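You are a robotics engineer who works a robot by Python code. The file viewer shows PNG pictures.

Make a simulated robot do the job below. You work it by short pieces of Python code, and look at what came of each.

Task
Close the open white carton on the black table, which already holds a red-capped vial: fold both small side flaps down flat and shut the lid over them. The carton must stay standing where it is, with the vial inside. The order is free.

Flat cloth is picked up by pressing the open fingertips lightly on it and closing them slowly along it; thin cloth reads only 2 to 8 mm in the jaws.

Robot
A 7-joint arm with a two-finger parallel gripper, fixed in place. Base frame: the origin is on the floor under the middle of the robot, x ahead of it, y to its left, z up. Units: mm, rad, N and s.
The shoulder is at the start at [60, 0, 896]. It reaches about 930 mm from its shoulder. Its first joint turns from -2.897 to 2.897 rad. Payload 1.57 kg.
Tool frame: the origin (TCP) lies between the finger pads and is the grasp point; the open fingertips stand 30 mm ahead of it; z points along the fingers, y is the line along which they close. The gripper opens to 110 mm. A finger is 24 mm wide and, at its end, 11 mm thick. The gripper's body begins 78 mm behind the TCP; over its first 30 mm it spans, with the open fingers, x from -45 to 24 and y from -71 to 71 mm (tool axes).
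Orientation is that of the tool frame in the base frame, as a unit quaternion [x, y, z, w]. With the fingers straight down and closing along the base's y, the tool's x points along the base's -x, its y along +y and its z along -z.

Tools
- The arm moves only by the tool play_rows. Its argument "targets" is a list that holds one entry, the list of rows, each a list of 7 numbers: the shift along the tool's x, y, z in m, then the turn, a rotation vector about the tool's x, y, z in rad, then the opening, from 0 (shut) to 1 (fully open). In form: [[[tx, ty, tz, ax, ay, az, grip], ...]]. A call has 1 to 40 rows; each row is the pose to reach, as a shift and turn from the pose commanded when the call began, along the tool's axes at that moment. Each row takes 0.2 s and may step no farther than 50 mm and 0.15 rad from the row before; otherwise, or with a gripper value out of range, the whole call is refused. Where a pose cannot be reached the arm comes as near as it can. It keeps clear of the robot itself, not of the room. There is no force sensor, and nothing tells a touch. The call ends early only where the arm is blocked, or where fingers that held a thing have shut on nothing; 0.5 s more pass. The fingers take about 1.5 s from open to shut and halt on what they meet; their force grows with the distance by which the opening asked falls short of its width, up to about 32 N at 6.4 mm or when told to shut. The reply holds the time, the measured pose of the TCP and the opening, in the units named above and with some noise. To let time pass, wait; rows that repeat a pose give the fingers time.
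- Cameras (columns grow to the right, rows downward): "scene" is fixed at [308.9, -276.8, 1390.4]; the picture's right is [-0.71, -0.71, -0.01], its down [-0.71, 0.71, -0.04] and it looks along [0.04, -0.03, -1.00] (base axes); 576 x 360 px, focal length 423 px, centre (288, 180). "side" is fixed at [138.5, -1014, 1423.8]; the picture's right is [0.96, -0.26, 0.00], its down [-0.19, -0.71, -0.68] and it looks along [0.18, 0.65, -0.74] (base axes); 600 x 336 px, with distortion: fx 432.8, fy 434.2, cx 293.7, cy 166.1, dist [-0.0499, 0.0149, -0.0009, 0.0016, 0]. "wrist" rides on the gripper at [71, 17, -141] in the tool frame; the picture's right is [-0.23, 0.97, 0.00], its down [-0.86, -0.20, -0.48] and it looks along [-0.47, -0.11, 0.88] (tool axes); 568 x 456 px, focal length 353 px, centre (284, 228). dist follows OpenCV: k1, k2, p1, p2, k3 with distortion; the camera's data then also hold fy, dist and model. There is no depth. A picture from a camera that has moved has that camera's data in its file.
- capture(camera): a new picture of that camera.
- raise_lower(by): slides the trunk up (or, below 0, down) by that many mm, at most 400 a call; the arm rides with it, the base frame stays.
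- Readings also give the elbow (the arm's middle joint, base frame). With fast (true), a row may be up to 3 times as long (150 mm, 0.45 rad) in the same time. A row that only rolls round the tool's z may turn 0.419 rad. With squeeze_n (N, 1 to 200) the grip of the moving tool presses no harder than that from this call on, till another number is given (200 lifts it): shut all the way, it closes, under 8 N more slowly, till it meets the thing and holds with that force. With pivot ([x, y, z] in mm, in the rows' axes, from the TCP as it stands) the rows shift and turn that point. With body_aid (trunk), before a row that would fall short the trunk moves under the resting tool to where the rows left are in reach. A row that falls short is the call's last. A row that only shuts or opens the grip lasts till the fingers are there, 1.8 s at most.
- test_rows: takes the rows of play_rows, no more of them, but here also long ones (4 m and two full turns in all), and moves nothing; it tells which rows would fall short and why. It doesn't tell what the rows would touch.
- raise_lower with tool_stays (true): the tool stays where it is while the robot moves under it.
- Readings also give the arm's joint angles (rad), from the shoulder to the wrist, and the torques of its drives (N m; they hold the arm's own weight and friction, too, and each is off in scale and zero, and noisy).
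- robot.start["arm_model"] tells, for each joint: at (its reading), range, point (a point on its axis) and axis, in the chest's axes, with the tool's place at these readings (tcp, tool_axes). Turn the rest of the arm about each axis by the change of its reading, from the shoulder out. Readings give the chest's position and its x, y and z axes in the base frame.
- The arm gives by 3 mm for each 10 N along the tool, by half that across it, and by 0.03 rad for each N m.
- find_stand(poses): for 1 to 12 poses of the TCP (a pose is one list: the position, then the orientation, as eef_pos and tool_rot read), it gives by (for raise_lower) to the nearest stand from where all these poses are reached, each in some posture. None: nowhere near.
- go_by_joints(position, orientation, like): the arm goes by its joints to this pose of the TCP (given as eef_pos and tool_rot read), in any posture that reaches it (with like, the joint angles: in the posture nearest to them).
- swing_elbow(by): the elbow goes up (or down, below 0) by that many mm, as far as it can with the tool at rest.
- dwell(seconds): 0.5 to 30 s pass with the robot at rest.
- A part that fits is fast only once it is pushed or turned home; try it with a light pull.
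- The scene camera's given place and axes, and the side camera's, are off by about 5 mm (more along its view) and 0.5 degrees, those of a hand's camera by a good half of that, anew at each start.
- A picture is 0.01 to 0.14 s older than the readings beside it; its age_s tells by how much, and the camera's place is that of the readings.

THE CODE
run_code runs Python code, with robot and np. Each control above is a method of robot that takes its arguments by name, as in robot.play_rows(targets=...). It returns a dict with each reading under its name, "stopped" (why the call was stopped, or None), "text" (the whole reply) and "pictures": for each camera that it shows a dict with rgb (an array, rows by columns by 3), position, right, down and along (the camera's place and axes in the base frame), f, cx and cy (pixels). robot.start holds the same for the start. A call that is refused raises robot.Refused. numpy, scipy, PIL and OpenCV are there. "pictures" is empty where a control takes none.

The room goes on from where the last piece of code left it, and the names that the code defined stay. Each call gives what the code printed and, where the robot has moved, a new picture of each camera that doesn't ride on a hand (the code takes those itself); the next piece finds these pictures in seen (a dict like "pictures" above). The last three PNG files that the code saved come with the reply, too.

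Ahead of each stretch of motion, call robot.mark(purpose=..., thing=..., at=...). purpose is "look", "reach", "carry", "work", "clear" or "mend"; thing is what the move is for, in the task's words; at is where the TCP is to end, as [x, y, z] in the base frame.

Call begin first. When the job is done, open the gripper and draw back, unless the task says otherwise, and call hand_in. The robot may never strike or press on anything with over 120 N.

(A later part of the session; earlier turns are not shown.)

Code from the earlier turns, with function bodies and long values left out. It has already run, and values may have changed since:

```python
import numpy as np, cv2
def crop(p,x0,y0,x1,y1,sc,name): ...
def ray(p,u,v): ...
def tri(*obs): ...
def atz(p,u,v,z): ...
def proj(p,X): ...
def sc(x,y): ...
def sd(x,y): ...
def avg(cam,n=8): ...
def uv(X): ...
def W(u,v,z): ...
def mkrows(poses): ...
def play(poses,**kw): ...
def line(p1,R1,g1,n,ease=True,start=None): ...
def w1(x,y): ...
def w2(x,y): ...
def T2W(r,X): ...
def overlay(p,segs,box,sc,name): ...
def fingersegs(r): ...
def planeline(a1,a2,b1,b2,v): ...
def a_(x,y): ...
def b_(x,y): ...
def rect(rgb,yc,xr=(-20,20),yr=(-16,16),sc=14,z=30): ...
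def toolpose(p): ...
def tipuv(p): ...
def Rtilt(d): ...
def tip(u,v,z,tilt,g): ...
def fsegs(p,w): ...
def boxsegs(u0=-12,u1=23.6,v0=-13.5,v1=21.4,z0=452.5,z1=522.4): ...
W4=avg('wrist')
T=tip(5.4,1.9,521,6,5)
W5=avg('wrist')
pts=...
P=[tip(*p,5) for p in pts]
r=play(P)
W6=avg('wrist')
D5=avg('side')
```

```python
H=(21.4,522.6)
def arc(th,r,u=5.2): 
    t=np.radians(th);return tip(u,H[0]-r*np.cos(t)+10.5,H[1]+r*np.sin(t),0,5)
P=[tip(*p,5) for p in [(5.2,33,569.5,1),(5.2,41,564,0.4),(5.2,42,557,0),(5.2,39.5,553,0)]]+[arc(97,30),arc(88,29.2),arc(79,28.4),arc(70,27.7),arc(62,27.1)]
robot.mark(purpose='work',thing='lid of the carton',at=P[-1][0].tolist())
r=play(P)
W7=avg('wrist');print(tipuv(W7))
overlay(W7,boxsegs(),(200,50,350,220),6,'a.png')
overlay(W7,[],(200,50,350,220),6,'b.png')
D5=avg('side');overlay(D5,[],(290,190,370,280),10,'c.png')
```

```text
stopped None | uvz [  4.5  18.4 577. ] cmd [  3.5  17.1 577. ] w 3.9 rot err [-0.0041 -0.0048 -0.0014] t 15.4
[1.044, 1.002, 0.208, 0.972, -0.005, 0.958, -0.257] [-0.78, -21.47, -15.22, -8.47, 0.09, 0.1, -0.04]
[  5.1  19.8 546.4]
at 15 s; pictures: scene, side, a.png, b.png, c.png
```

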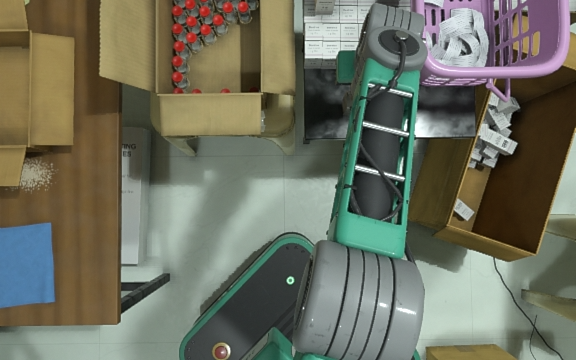

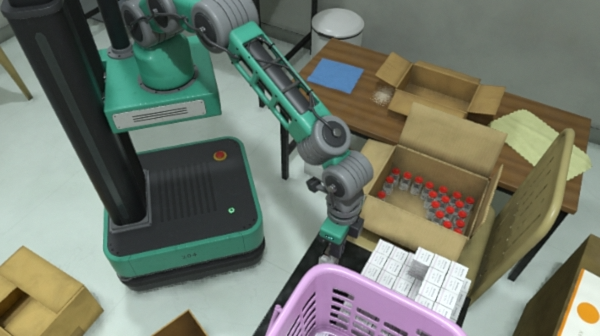

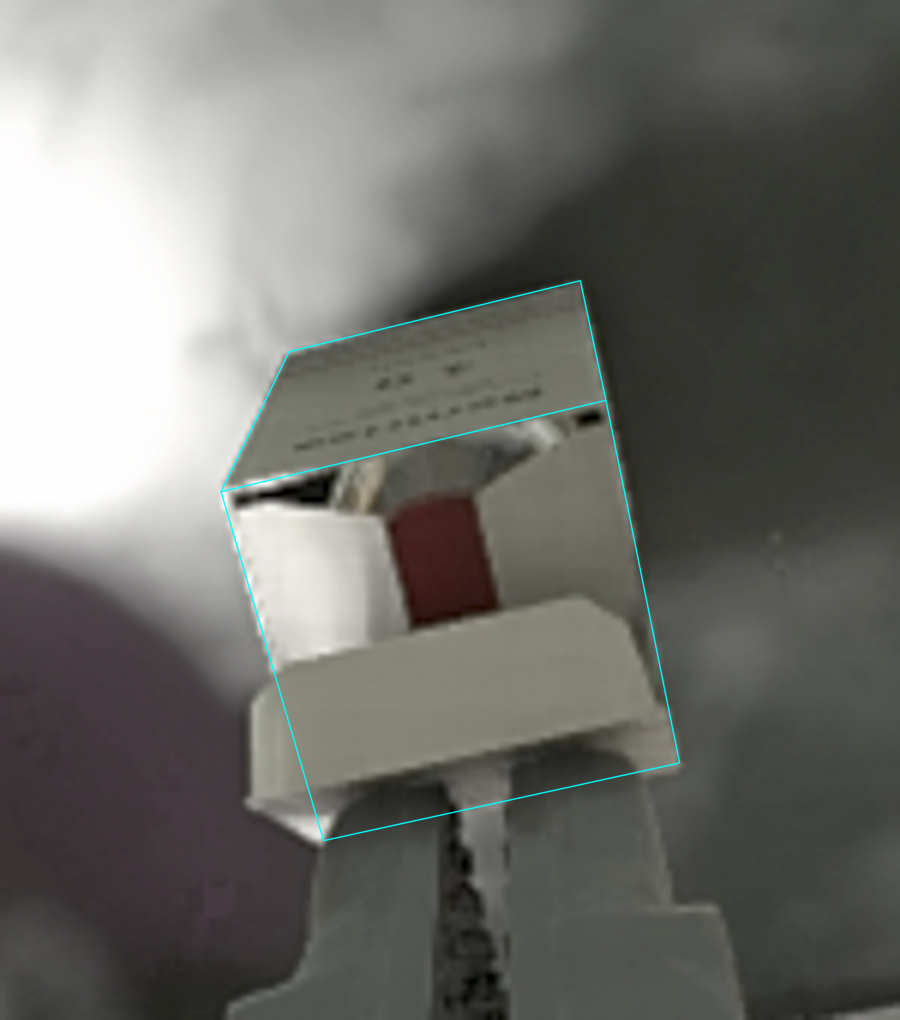

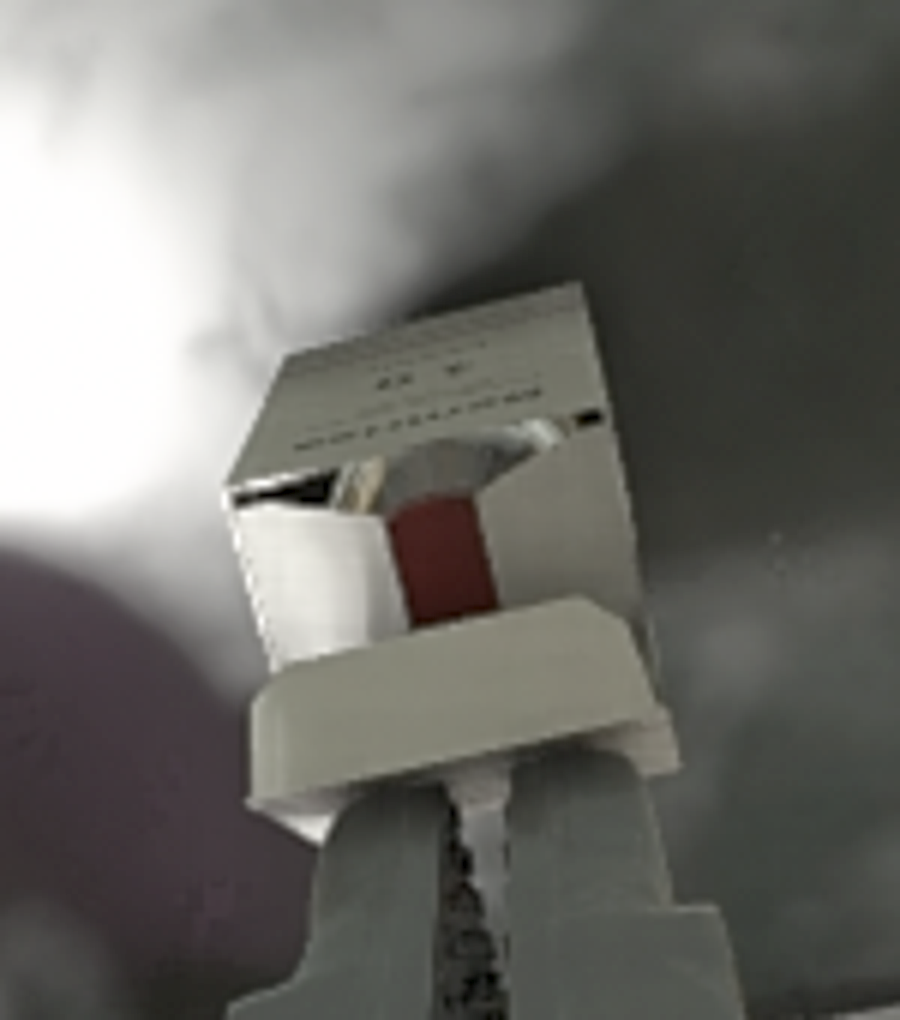

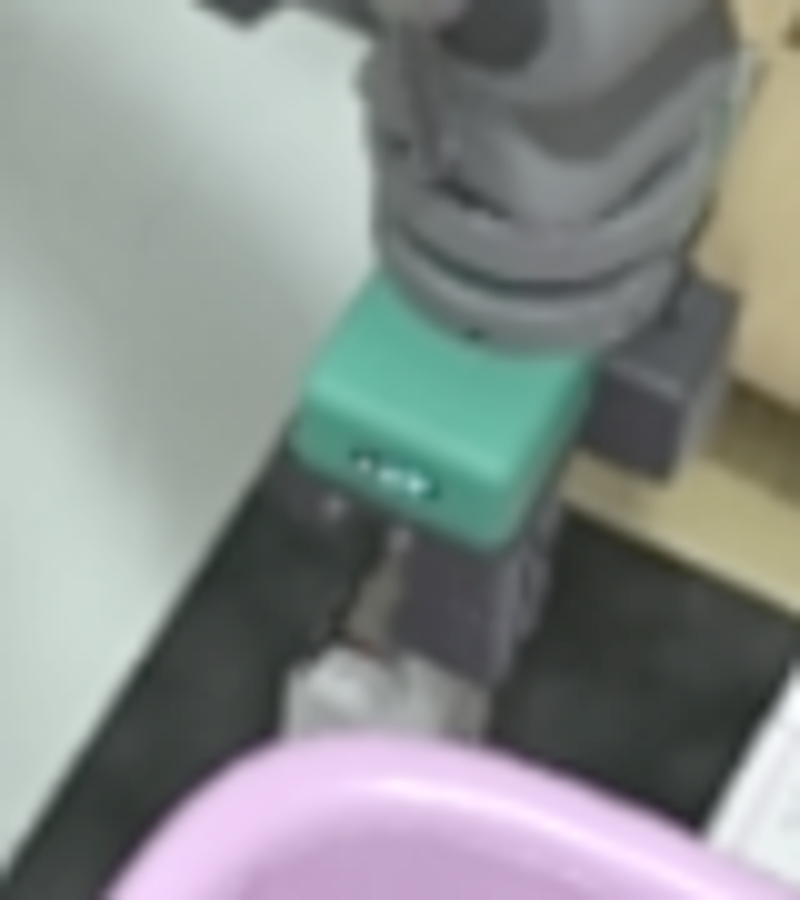

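```python
P=[arc(55,26.7),arc(47,26.2),arc(39,25.9),arc(31,25.7),arc(25,25.6),arc(21,25.5)]
robot.mark(purpose='work',thing='lid of the carton',at=P[-1][0].tolist())
r=play(P)
W8=avg('wrist');print(tipuv(W8))
overlay(W8,boxsegs(),(210,90,340,220),8,'a.png')
overlay(W8,[],(210,90,340,220),8,'b.png')
D5=avg('side');overlay(D5,[],(290,190,370,280),10,'c.png')
```

```text
stopped None | uvz [  5.2   5.8 562. ] cmd [  3.5   6.  562.2] w 3.9 rot err [-0.0041 -0.0048 -0.0014] t 16.9
[1.049, 0.977, 0.239, 1.018, -0.005, 0.906, -0.262] [-0.88, -21.11, -14.83, -7.87, -0.03, -0.01, -0.08]
[  5.4   7.2 532. ]
at 17 s; pictures: scene, side, a.png, b.png, c.png
```

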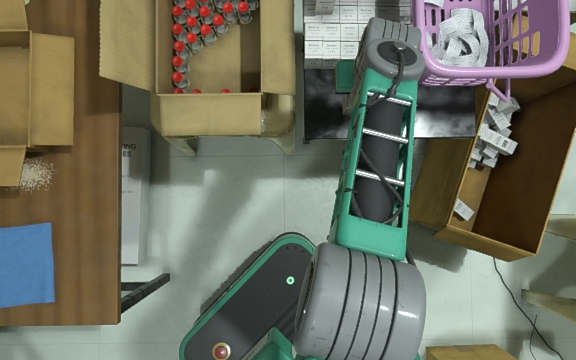

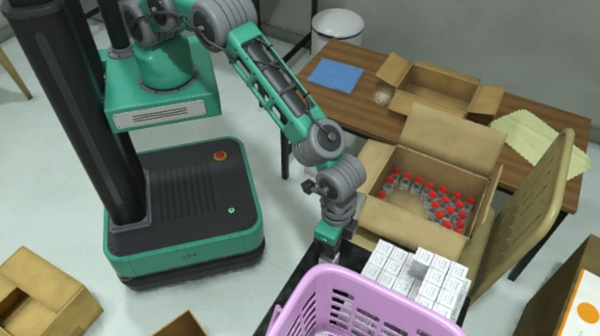

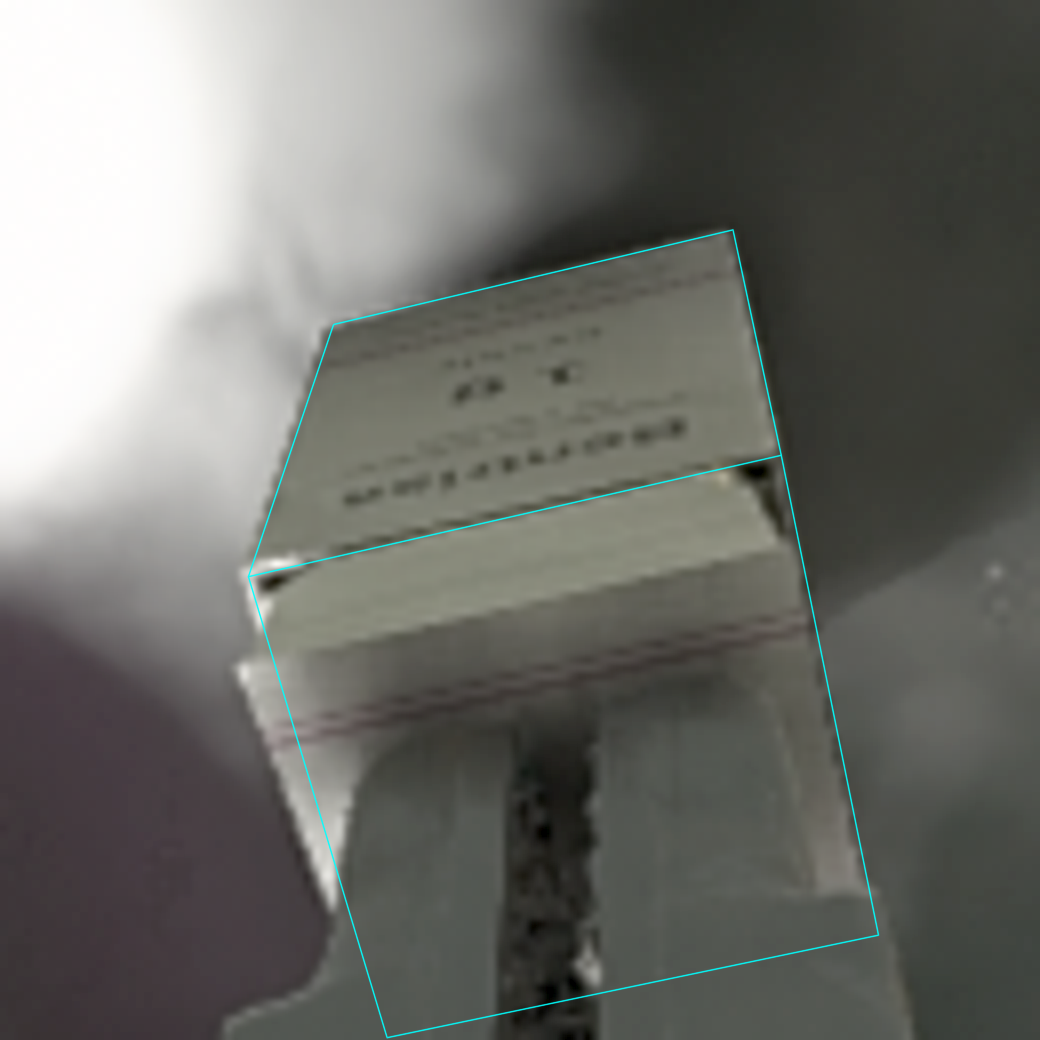

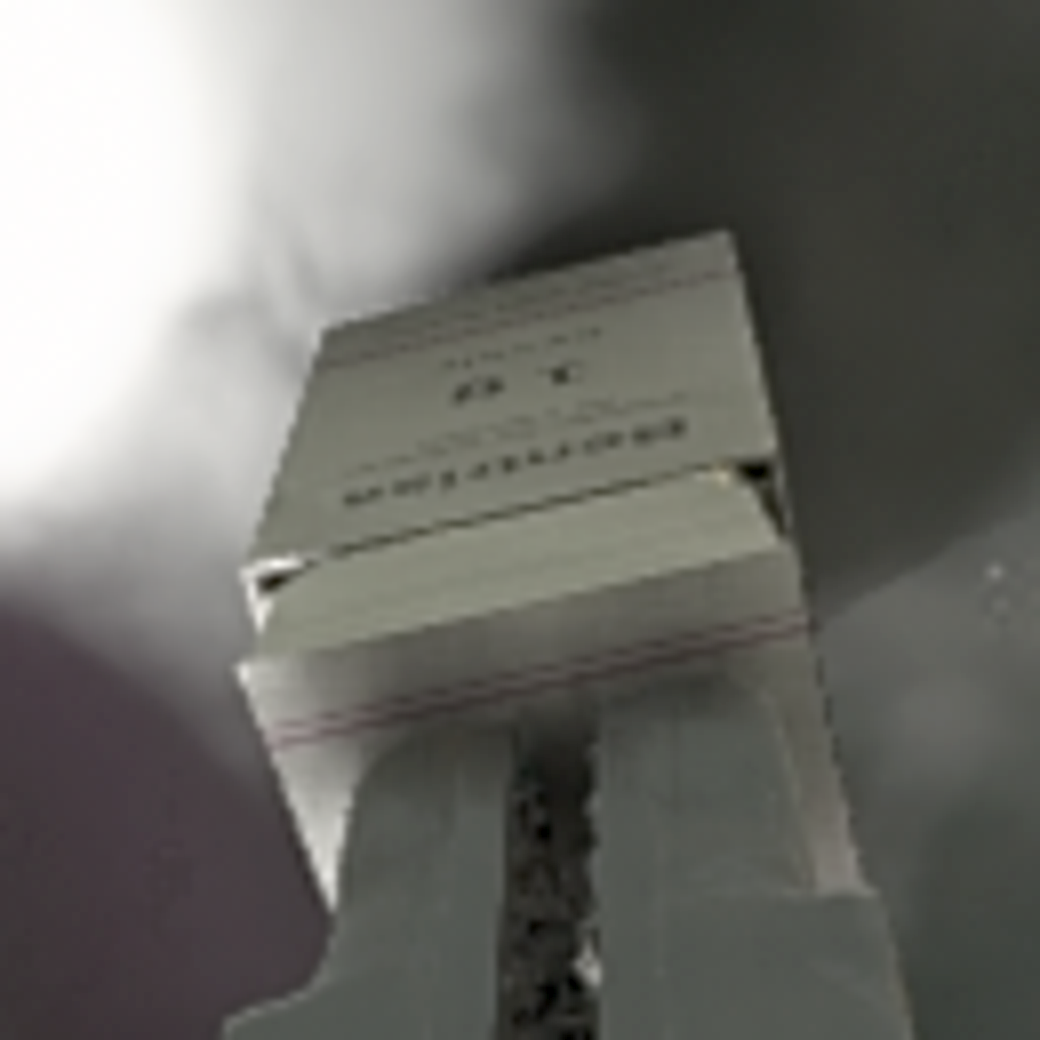

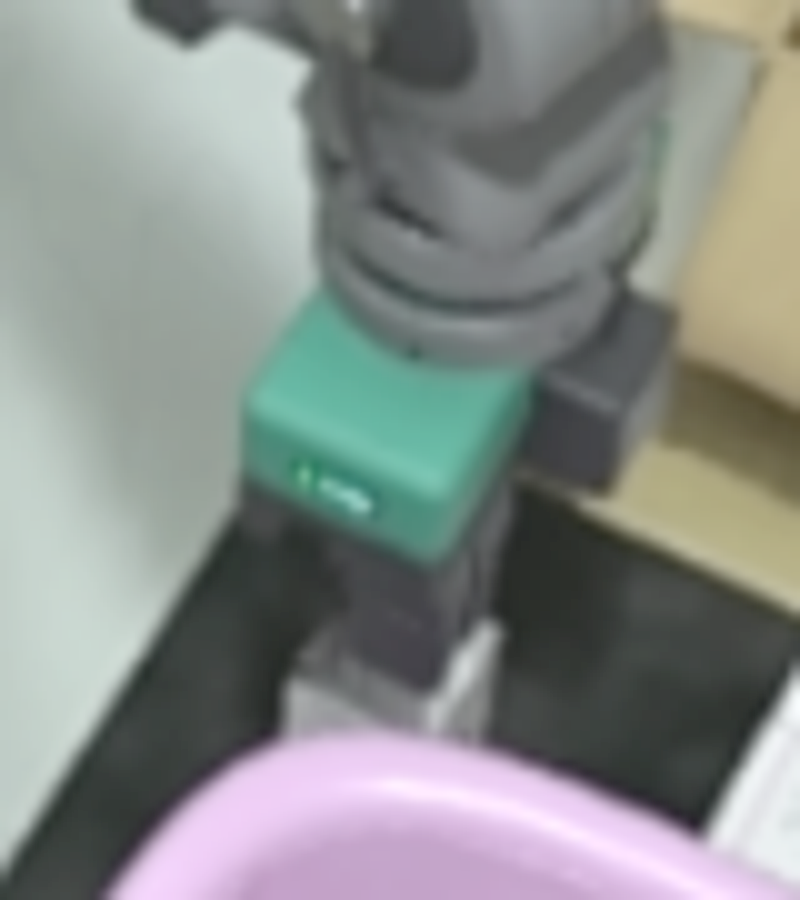

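```python
P=[arc(18,25.5),arc(15,25.5),arc(12.5,25.5)]
robot.mark(purpose='work',thing='lid of the carton',at=P[-1][0].tolist())
r=play(P)
W9=avg('wrist');print(tipuv(W9))
overlay(W9,[],(210,90,340,220),8,'b.png')
```

```text
stopped None | uvz [  3.5   4.6 557.8] cmd [  3.5   4.9 558.6] w 3.9 rot err [-0.0034 -0.0029 -0.0014] t 18.0
[1.051, 0.983, 0.241, 1.018, -0.005, 0.901, -0.262] [-0.59, -20.0, -14.33, -7.97, -0.01, 0.0, -0.11]
[  5.1   4.7 529.7]
at 18 s; pictures: scene, side, b.png
```

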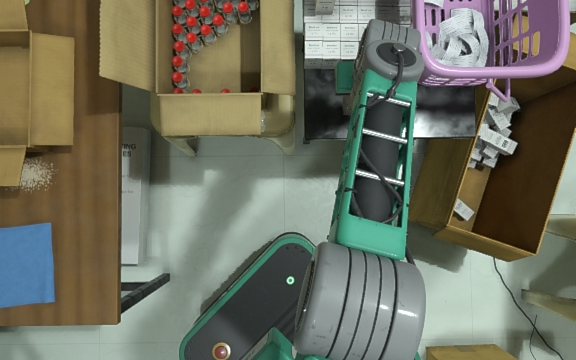

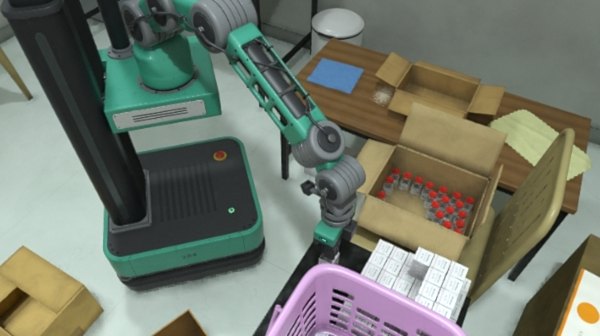

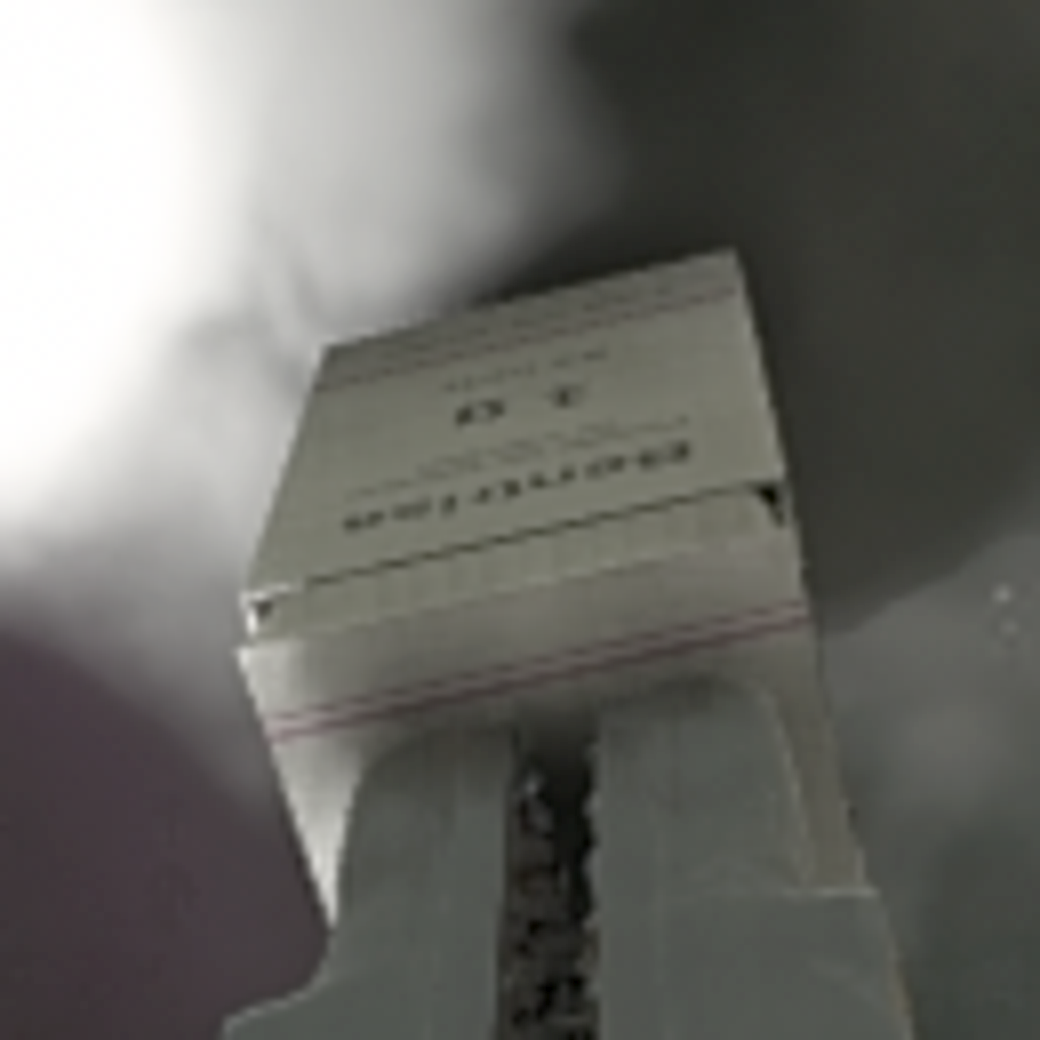

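```python
P=[tip(5.2,v,z,0,5) for v,z in[(6.7,526.3),(6.5,524.5),(6.4,523),(6.4,521.9),(6.4,521.2)]]
robot.mark(purpose='work',thing='lid of the carton',at=P[-1][0].tolist())
r=play(P)
W10=avg('wrist');print(tipuv(W10))
overlay(W10,[],(210,90,340,220),8,'b.png')
D5=avg('side');overlay(D5,[],(290,190,370,280),10,'c.png')
```

```text
stopped None | uvz [  5.2   5.4 552.9] cmd [  3.5   4.3 551.7] w 3.9 rot err [-0.0008 -0.0018 -0.0014] t 19.1
[1.051, 0.995, 0.241, 1.009, -0.005, 0.895, -0.262] [-0.94, -18.88, -14.2, -7.88, 0.02, -0.08, -0.05]
[  5.7   6.2 524.1]
at 19 s; pictures: scene, side, b.png, c.png
```

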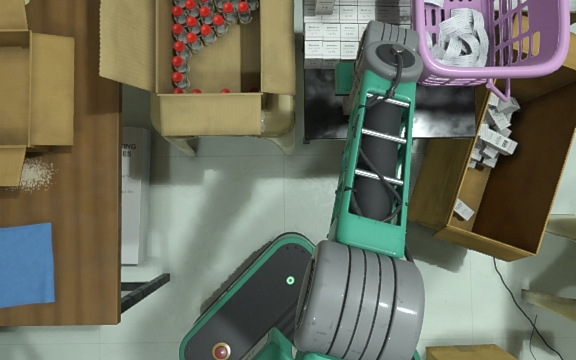

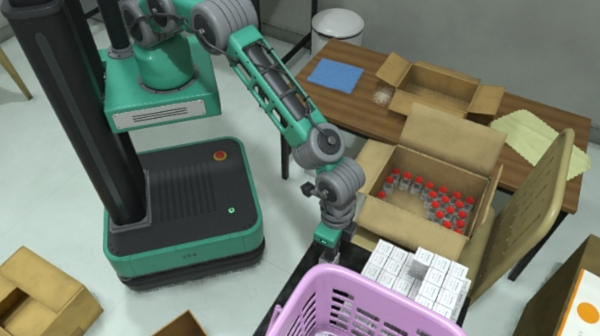

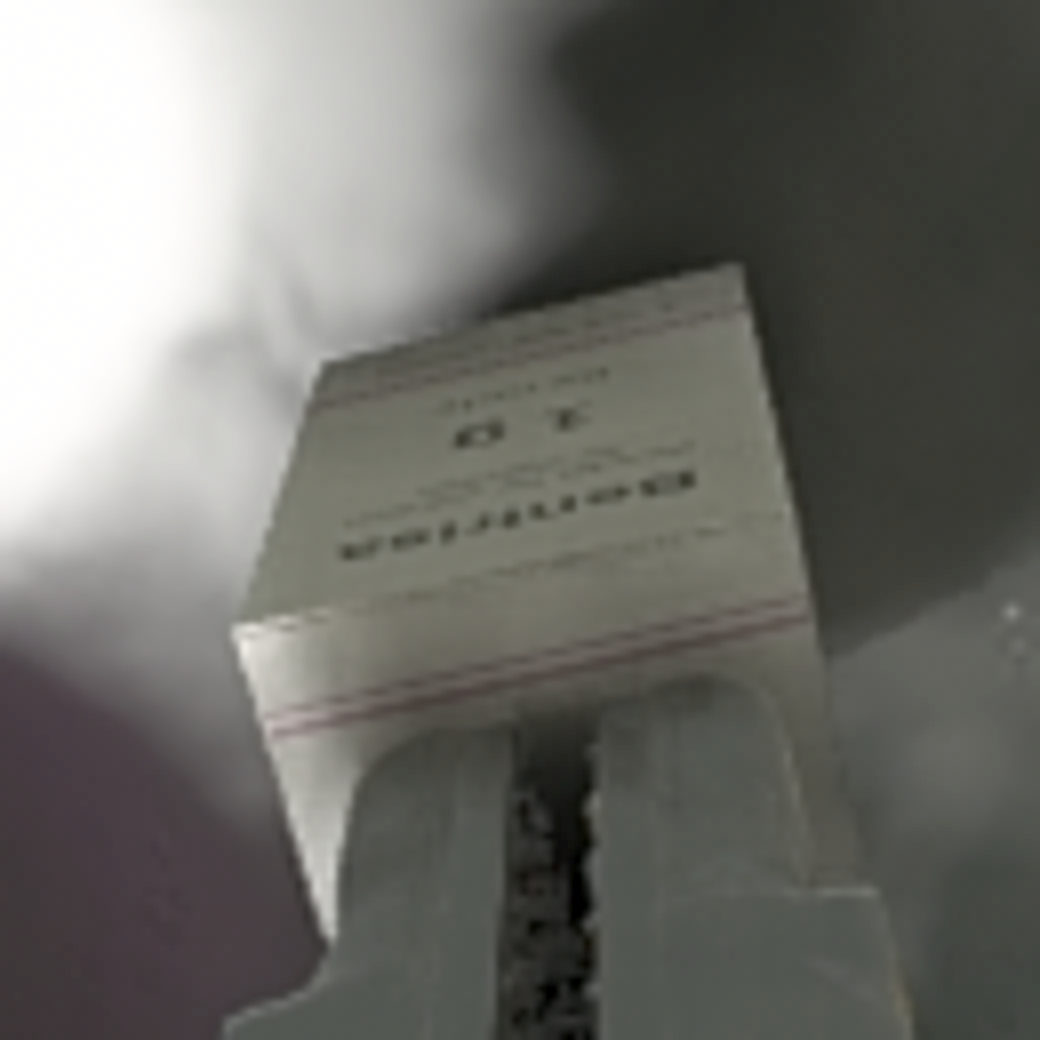

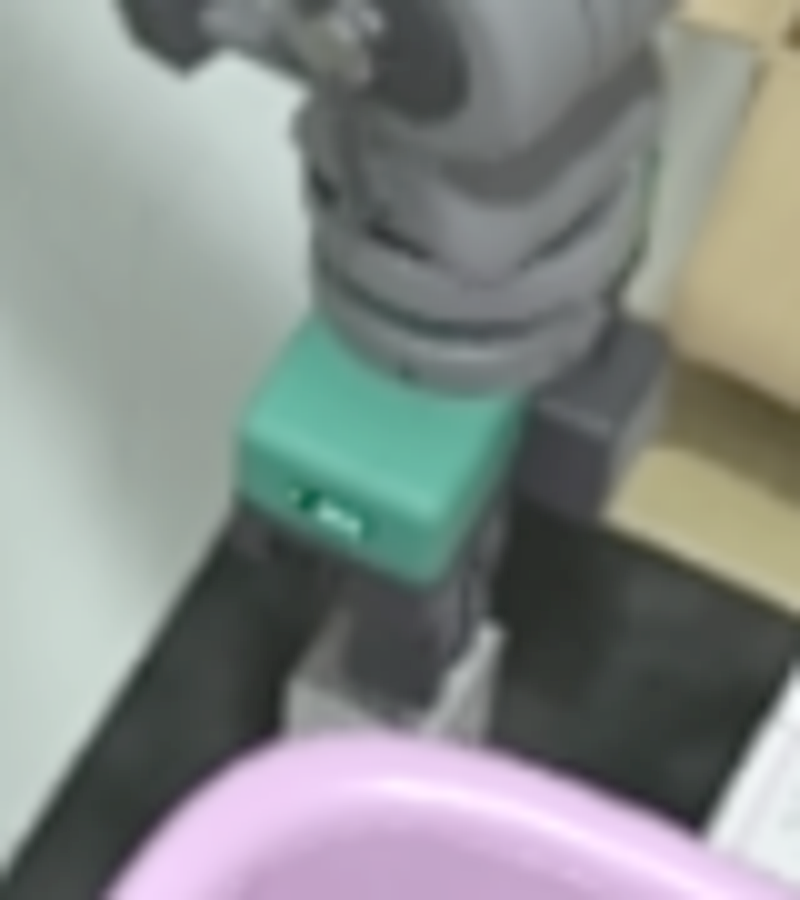

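```python
pts=[(5.2,6.4,525,5),(5.2,6.4,535,5),(4.5,4.5,552,20),(2.5,0,574,42),(0,-6,597,64),(-3,-12,617,86),(-5,-16,630,105),(-6,-18,635,110)]
P=[tip(u,v,z,0,g) for u,v,z,g in pts]
robot.mark(purpose='clear',thing='closed white carton',at=P[-1][0].tolist())
r=play(P,squeeze_n=200)
W11=avg('wrist');print(tipuv(W11))
overlay(W11,boxsegs(),(200,80,320,200),8,'a.png')
overlay(W11,[],(200,80,320,200),8,'b.png')
D5=avg('side');overlay(D5,[],(290,190,370,280),10,'c.png')
```

```text
stopped None | uvz [ -5.9 -19.7 665.6] cmd [ -7.7 -20.1 665.5] w 109.9 rot err [ 0.0037 -0.0015 -0.0014] t 21.2
[1.04, 0.682, 0.251, 1.22, 0.002, 0.988, -0.258] [-0.56, -18.99, -14.95, -9.1, -0.03, 0.12, -0.07]
[ -5.6 -19.6 637.2]
at 21 s; pictures: scene, side, a.png, b.png, c.png
```

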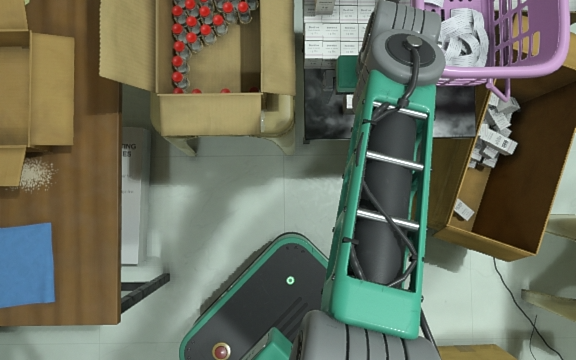

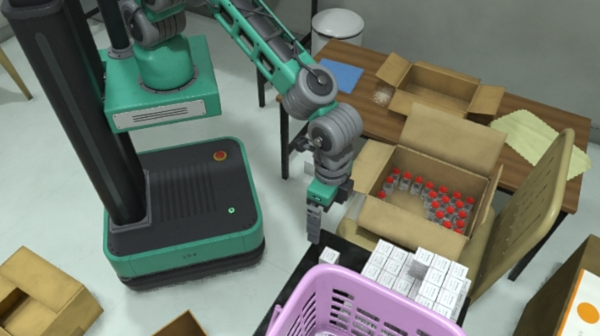

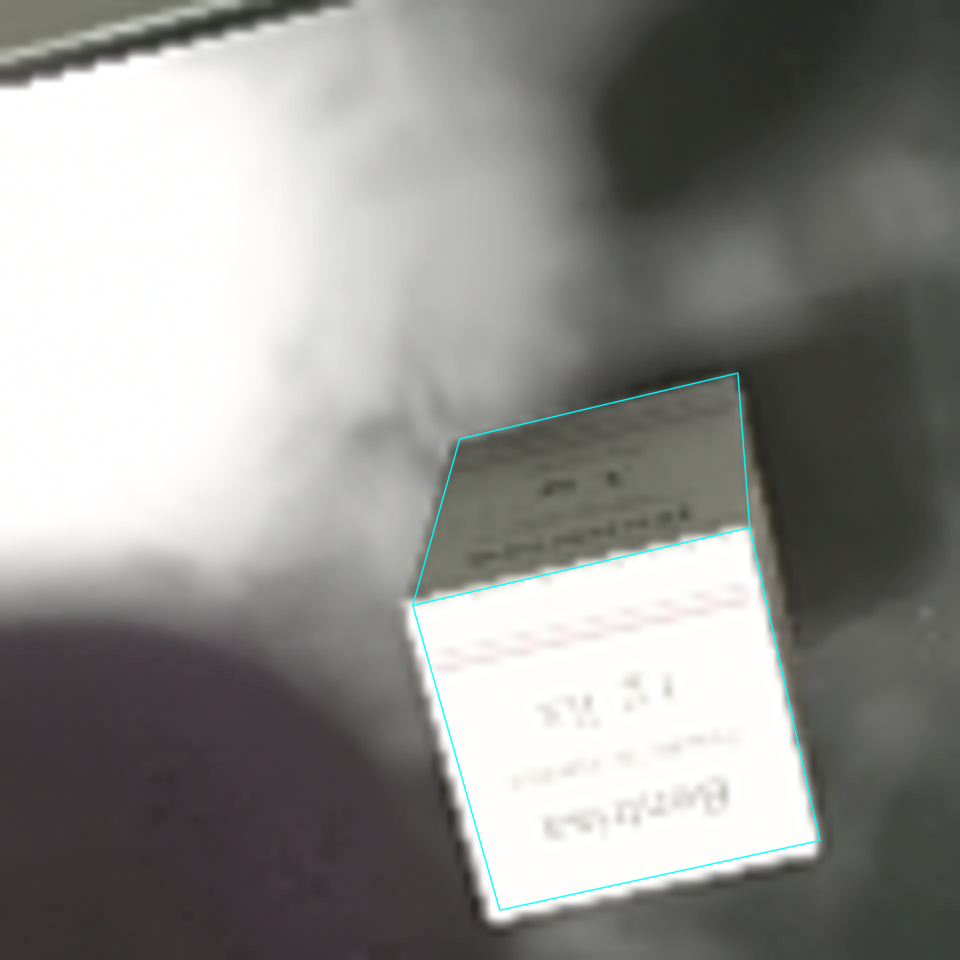

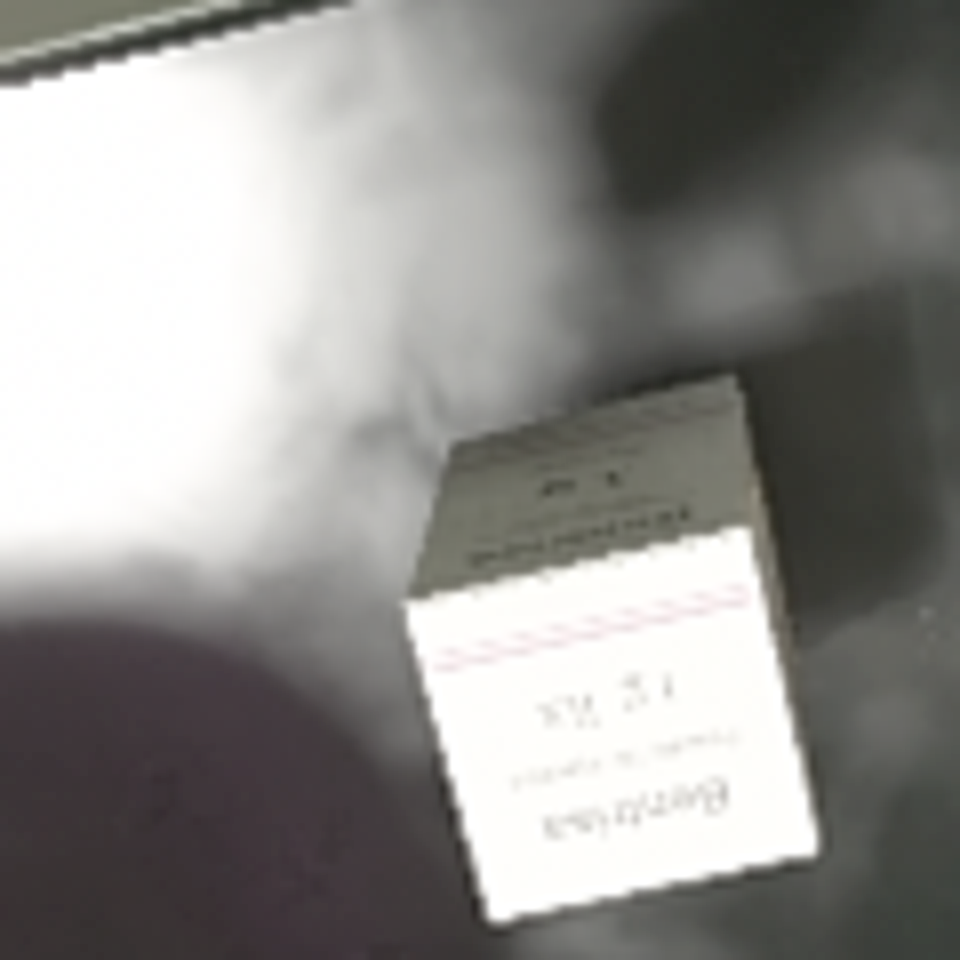

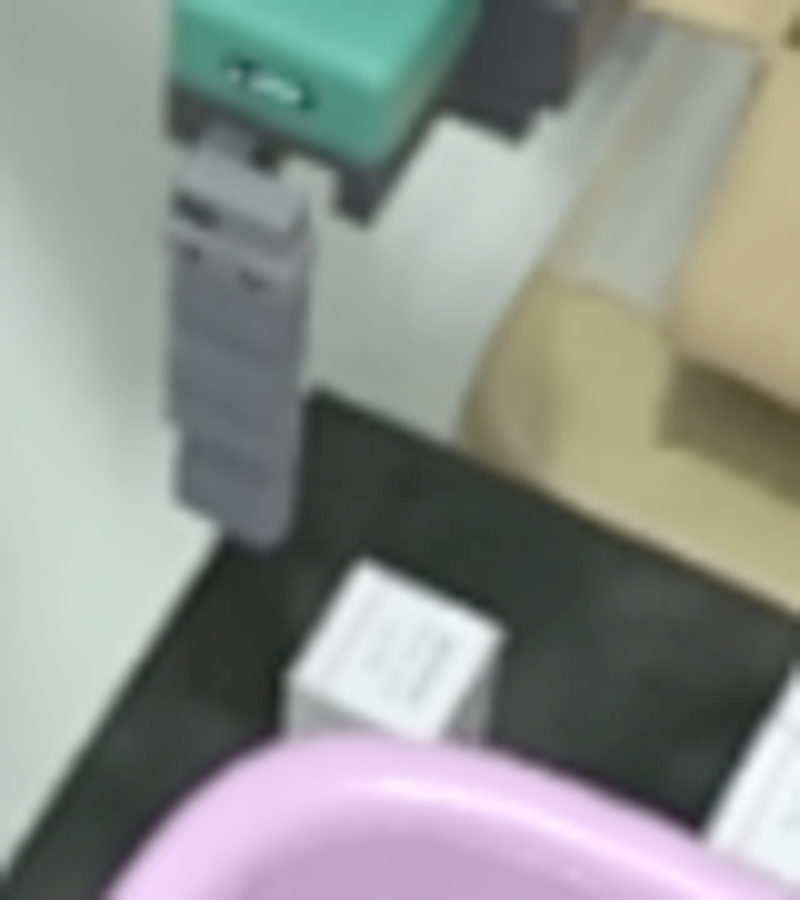

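Request:
hand_in()

```text
Handed in.
```

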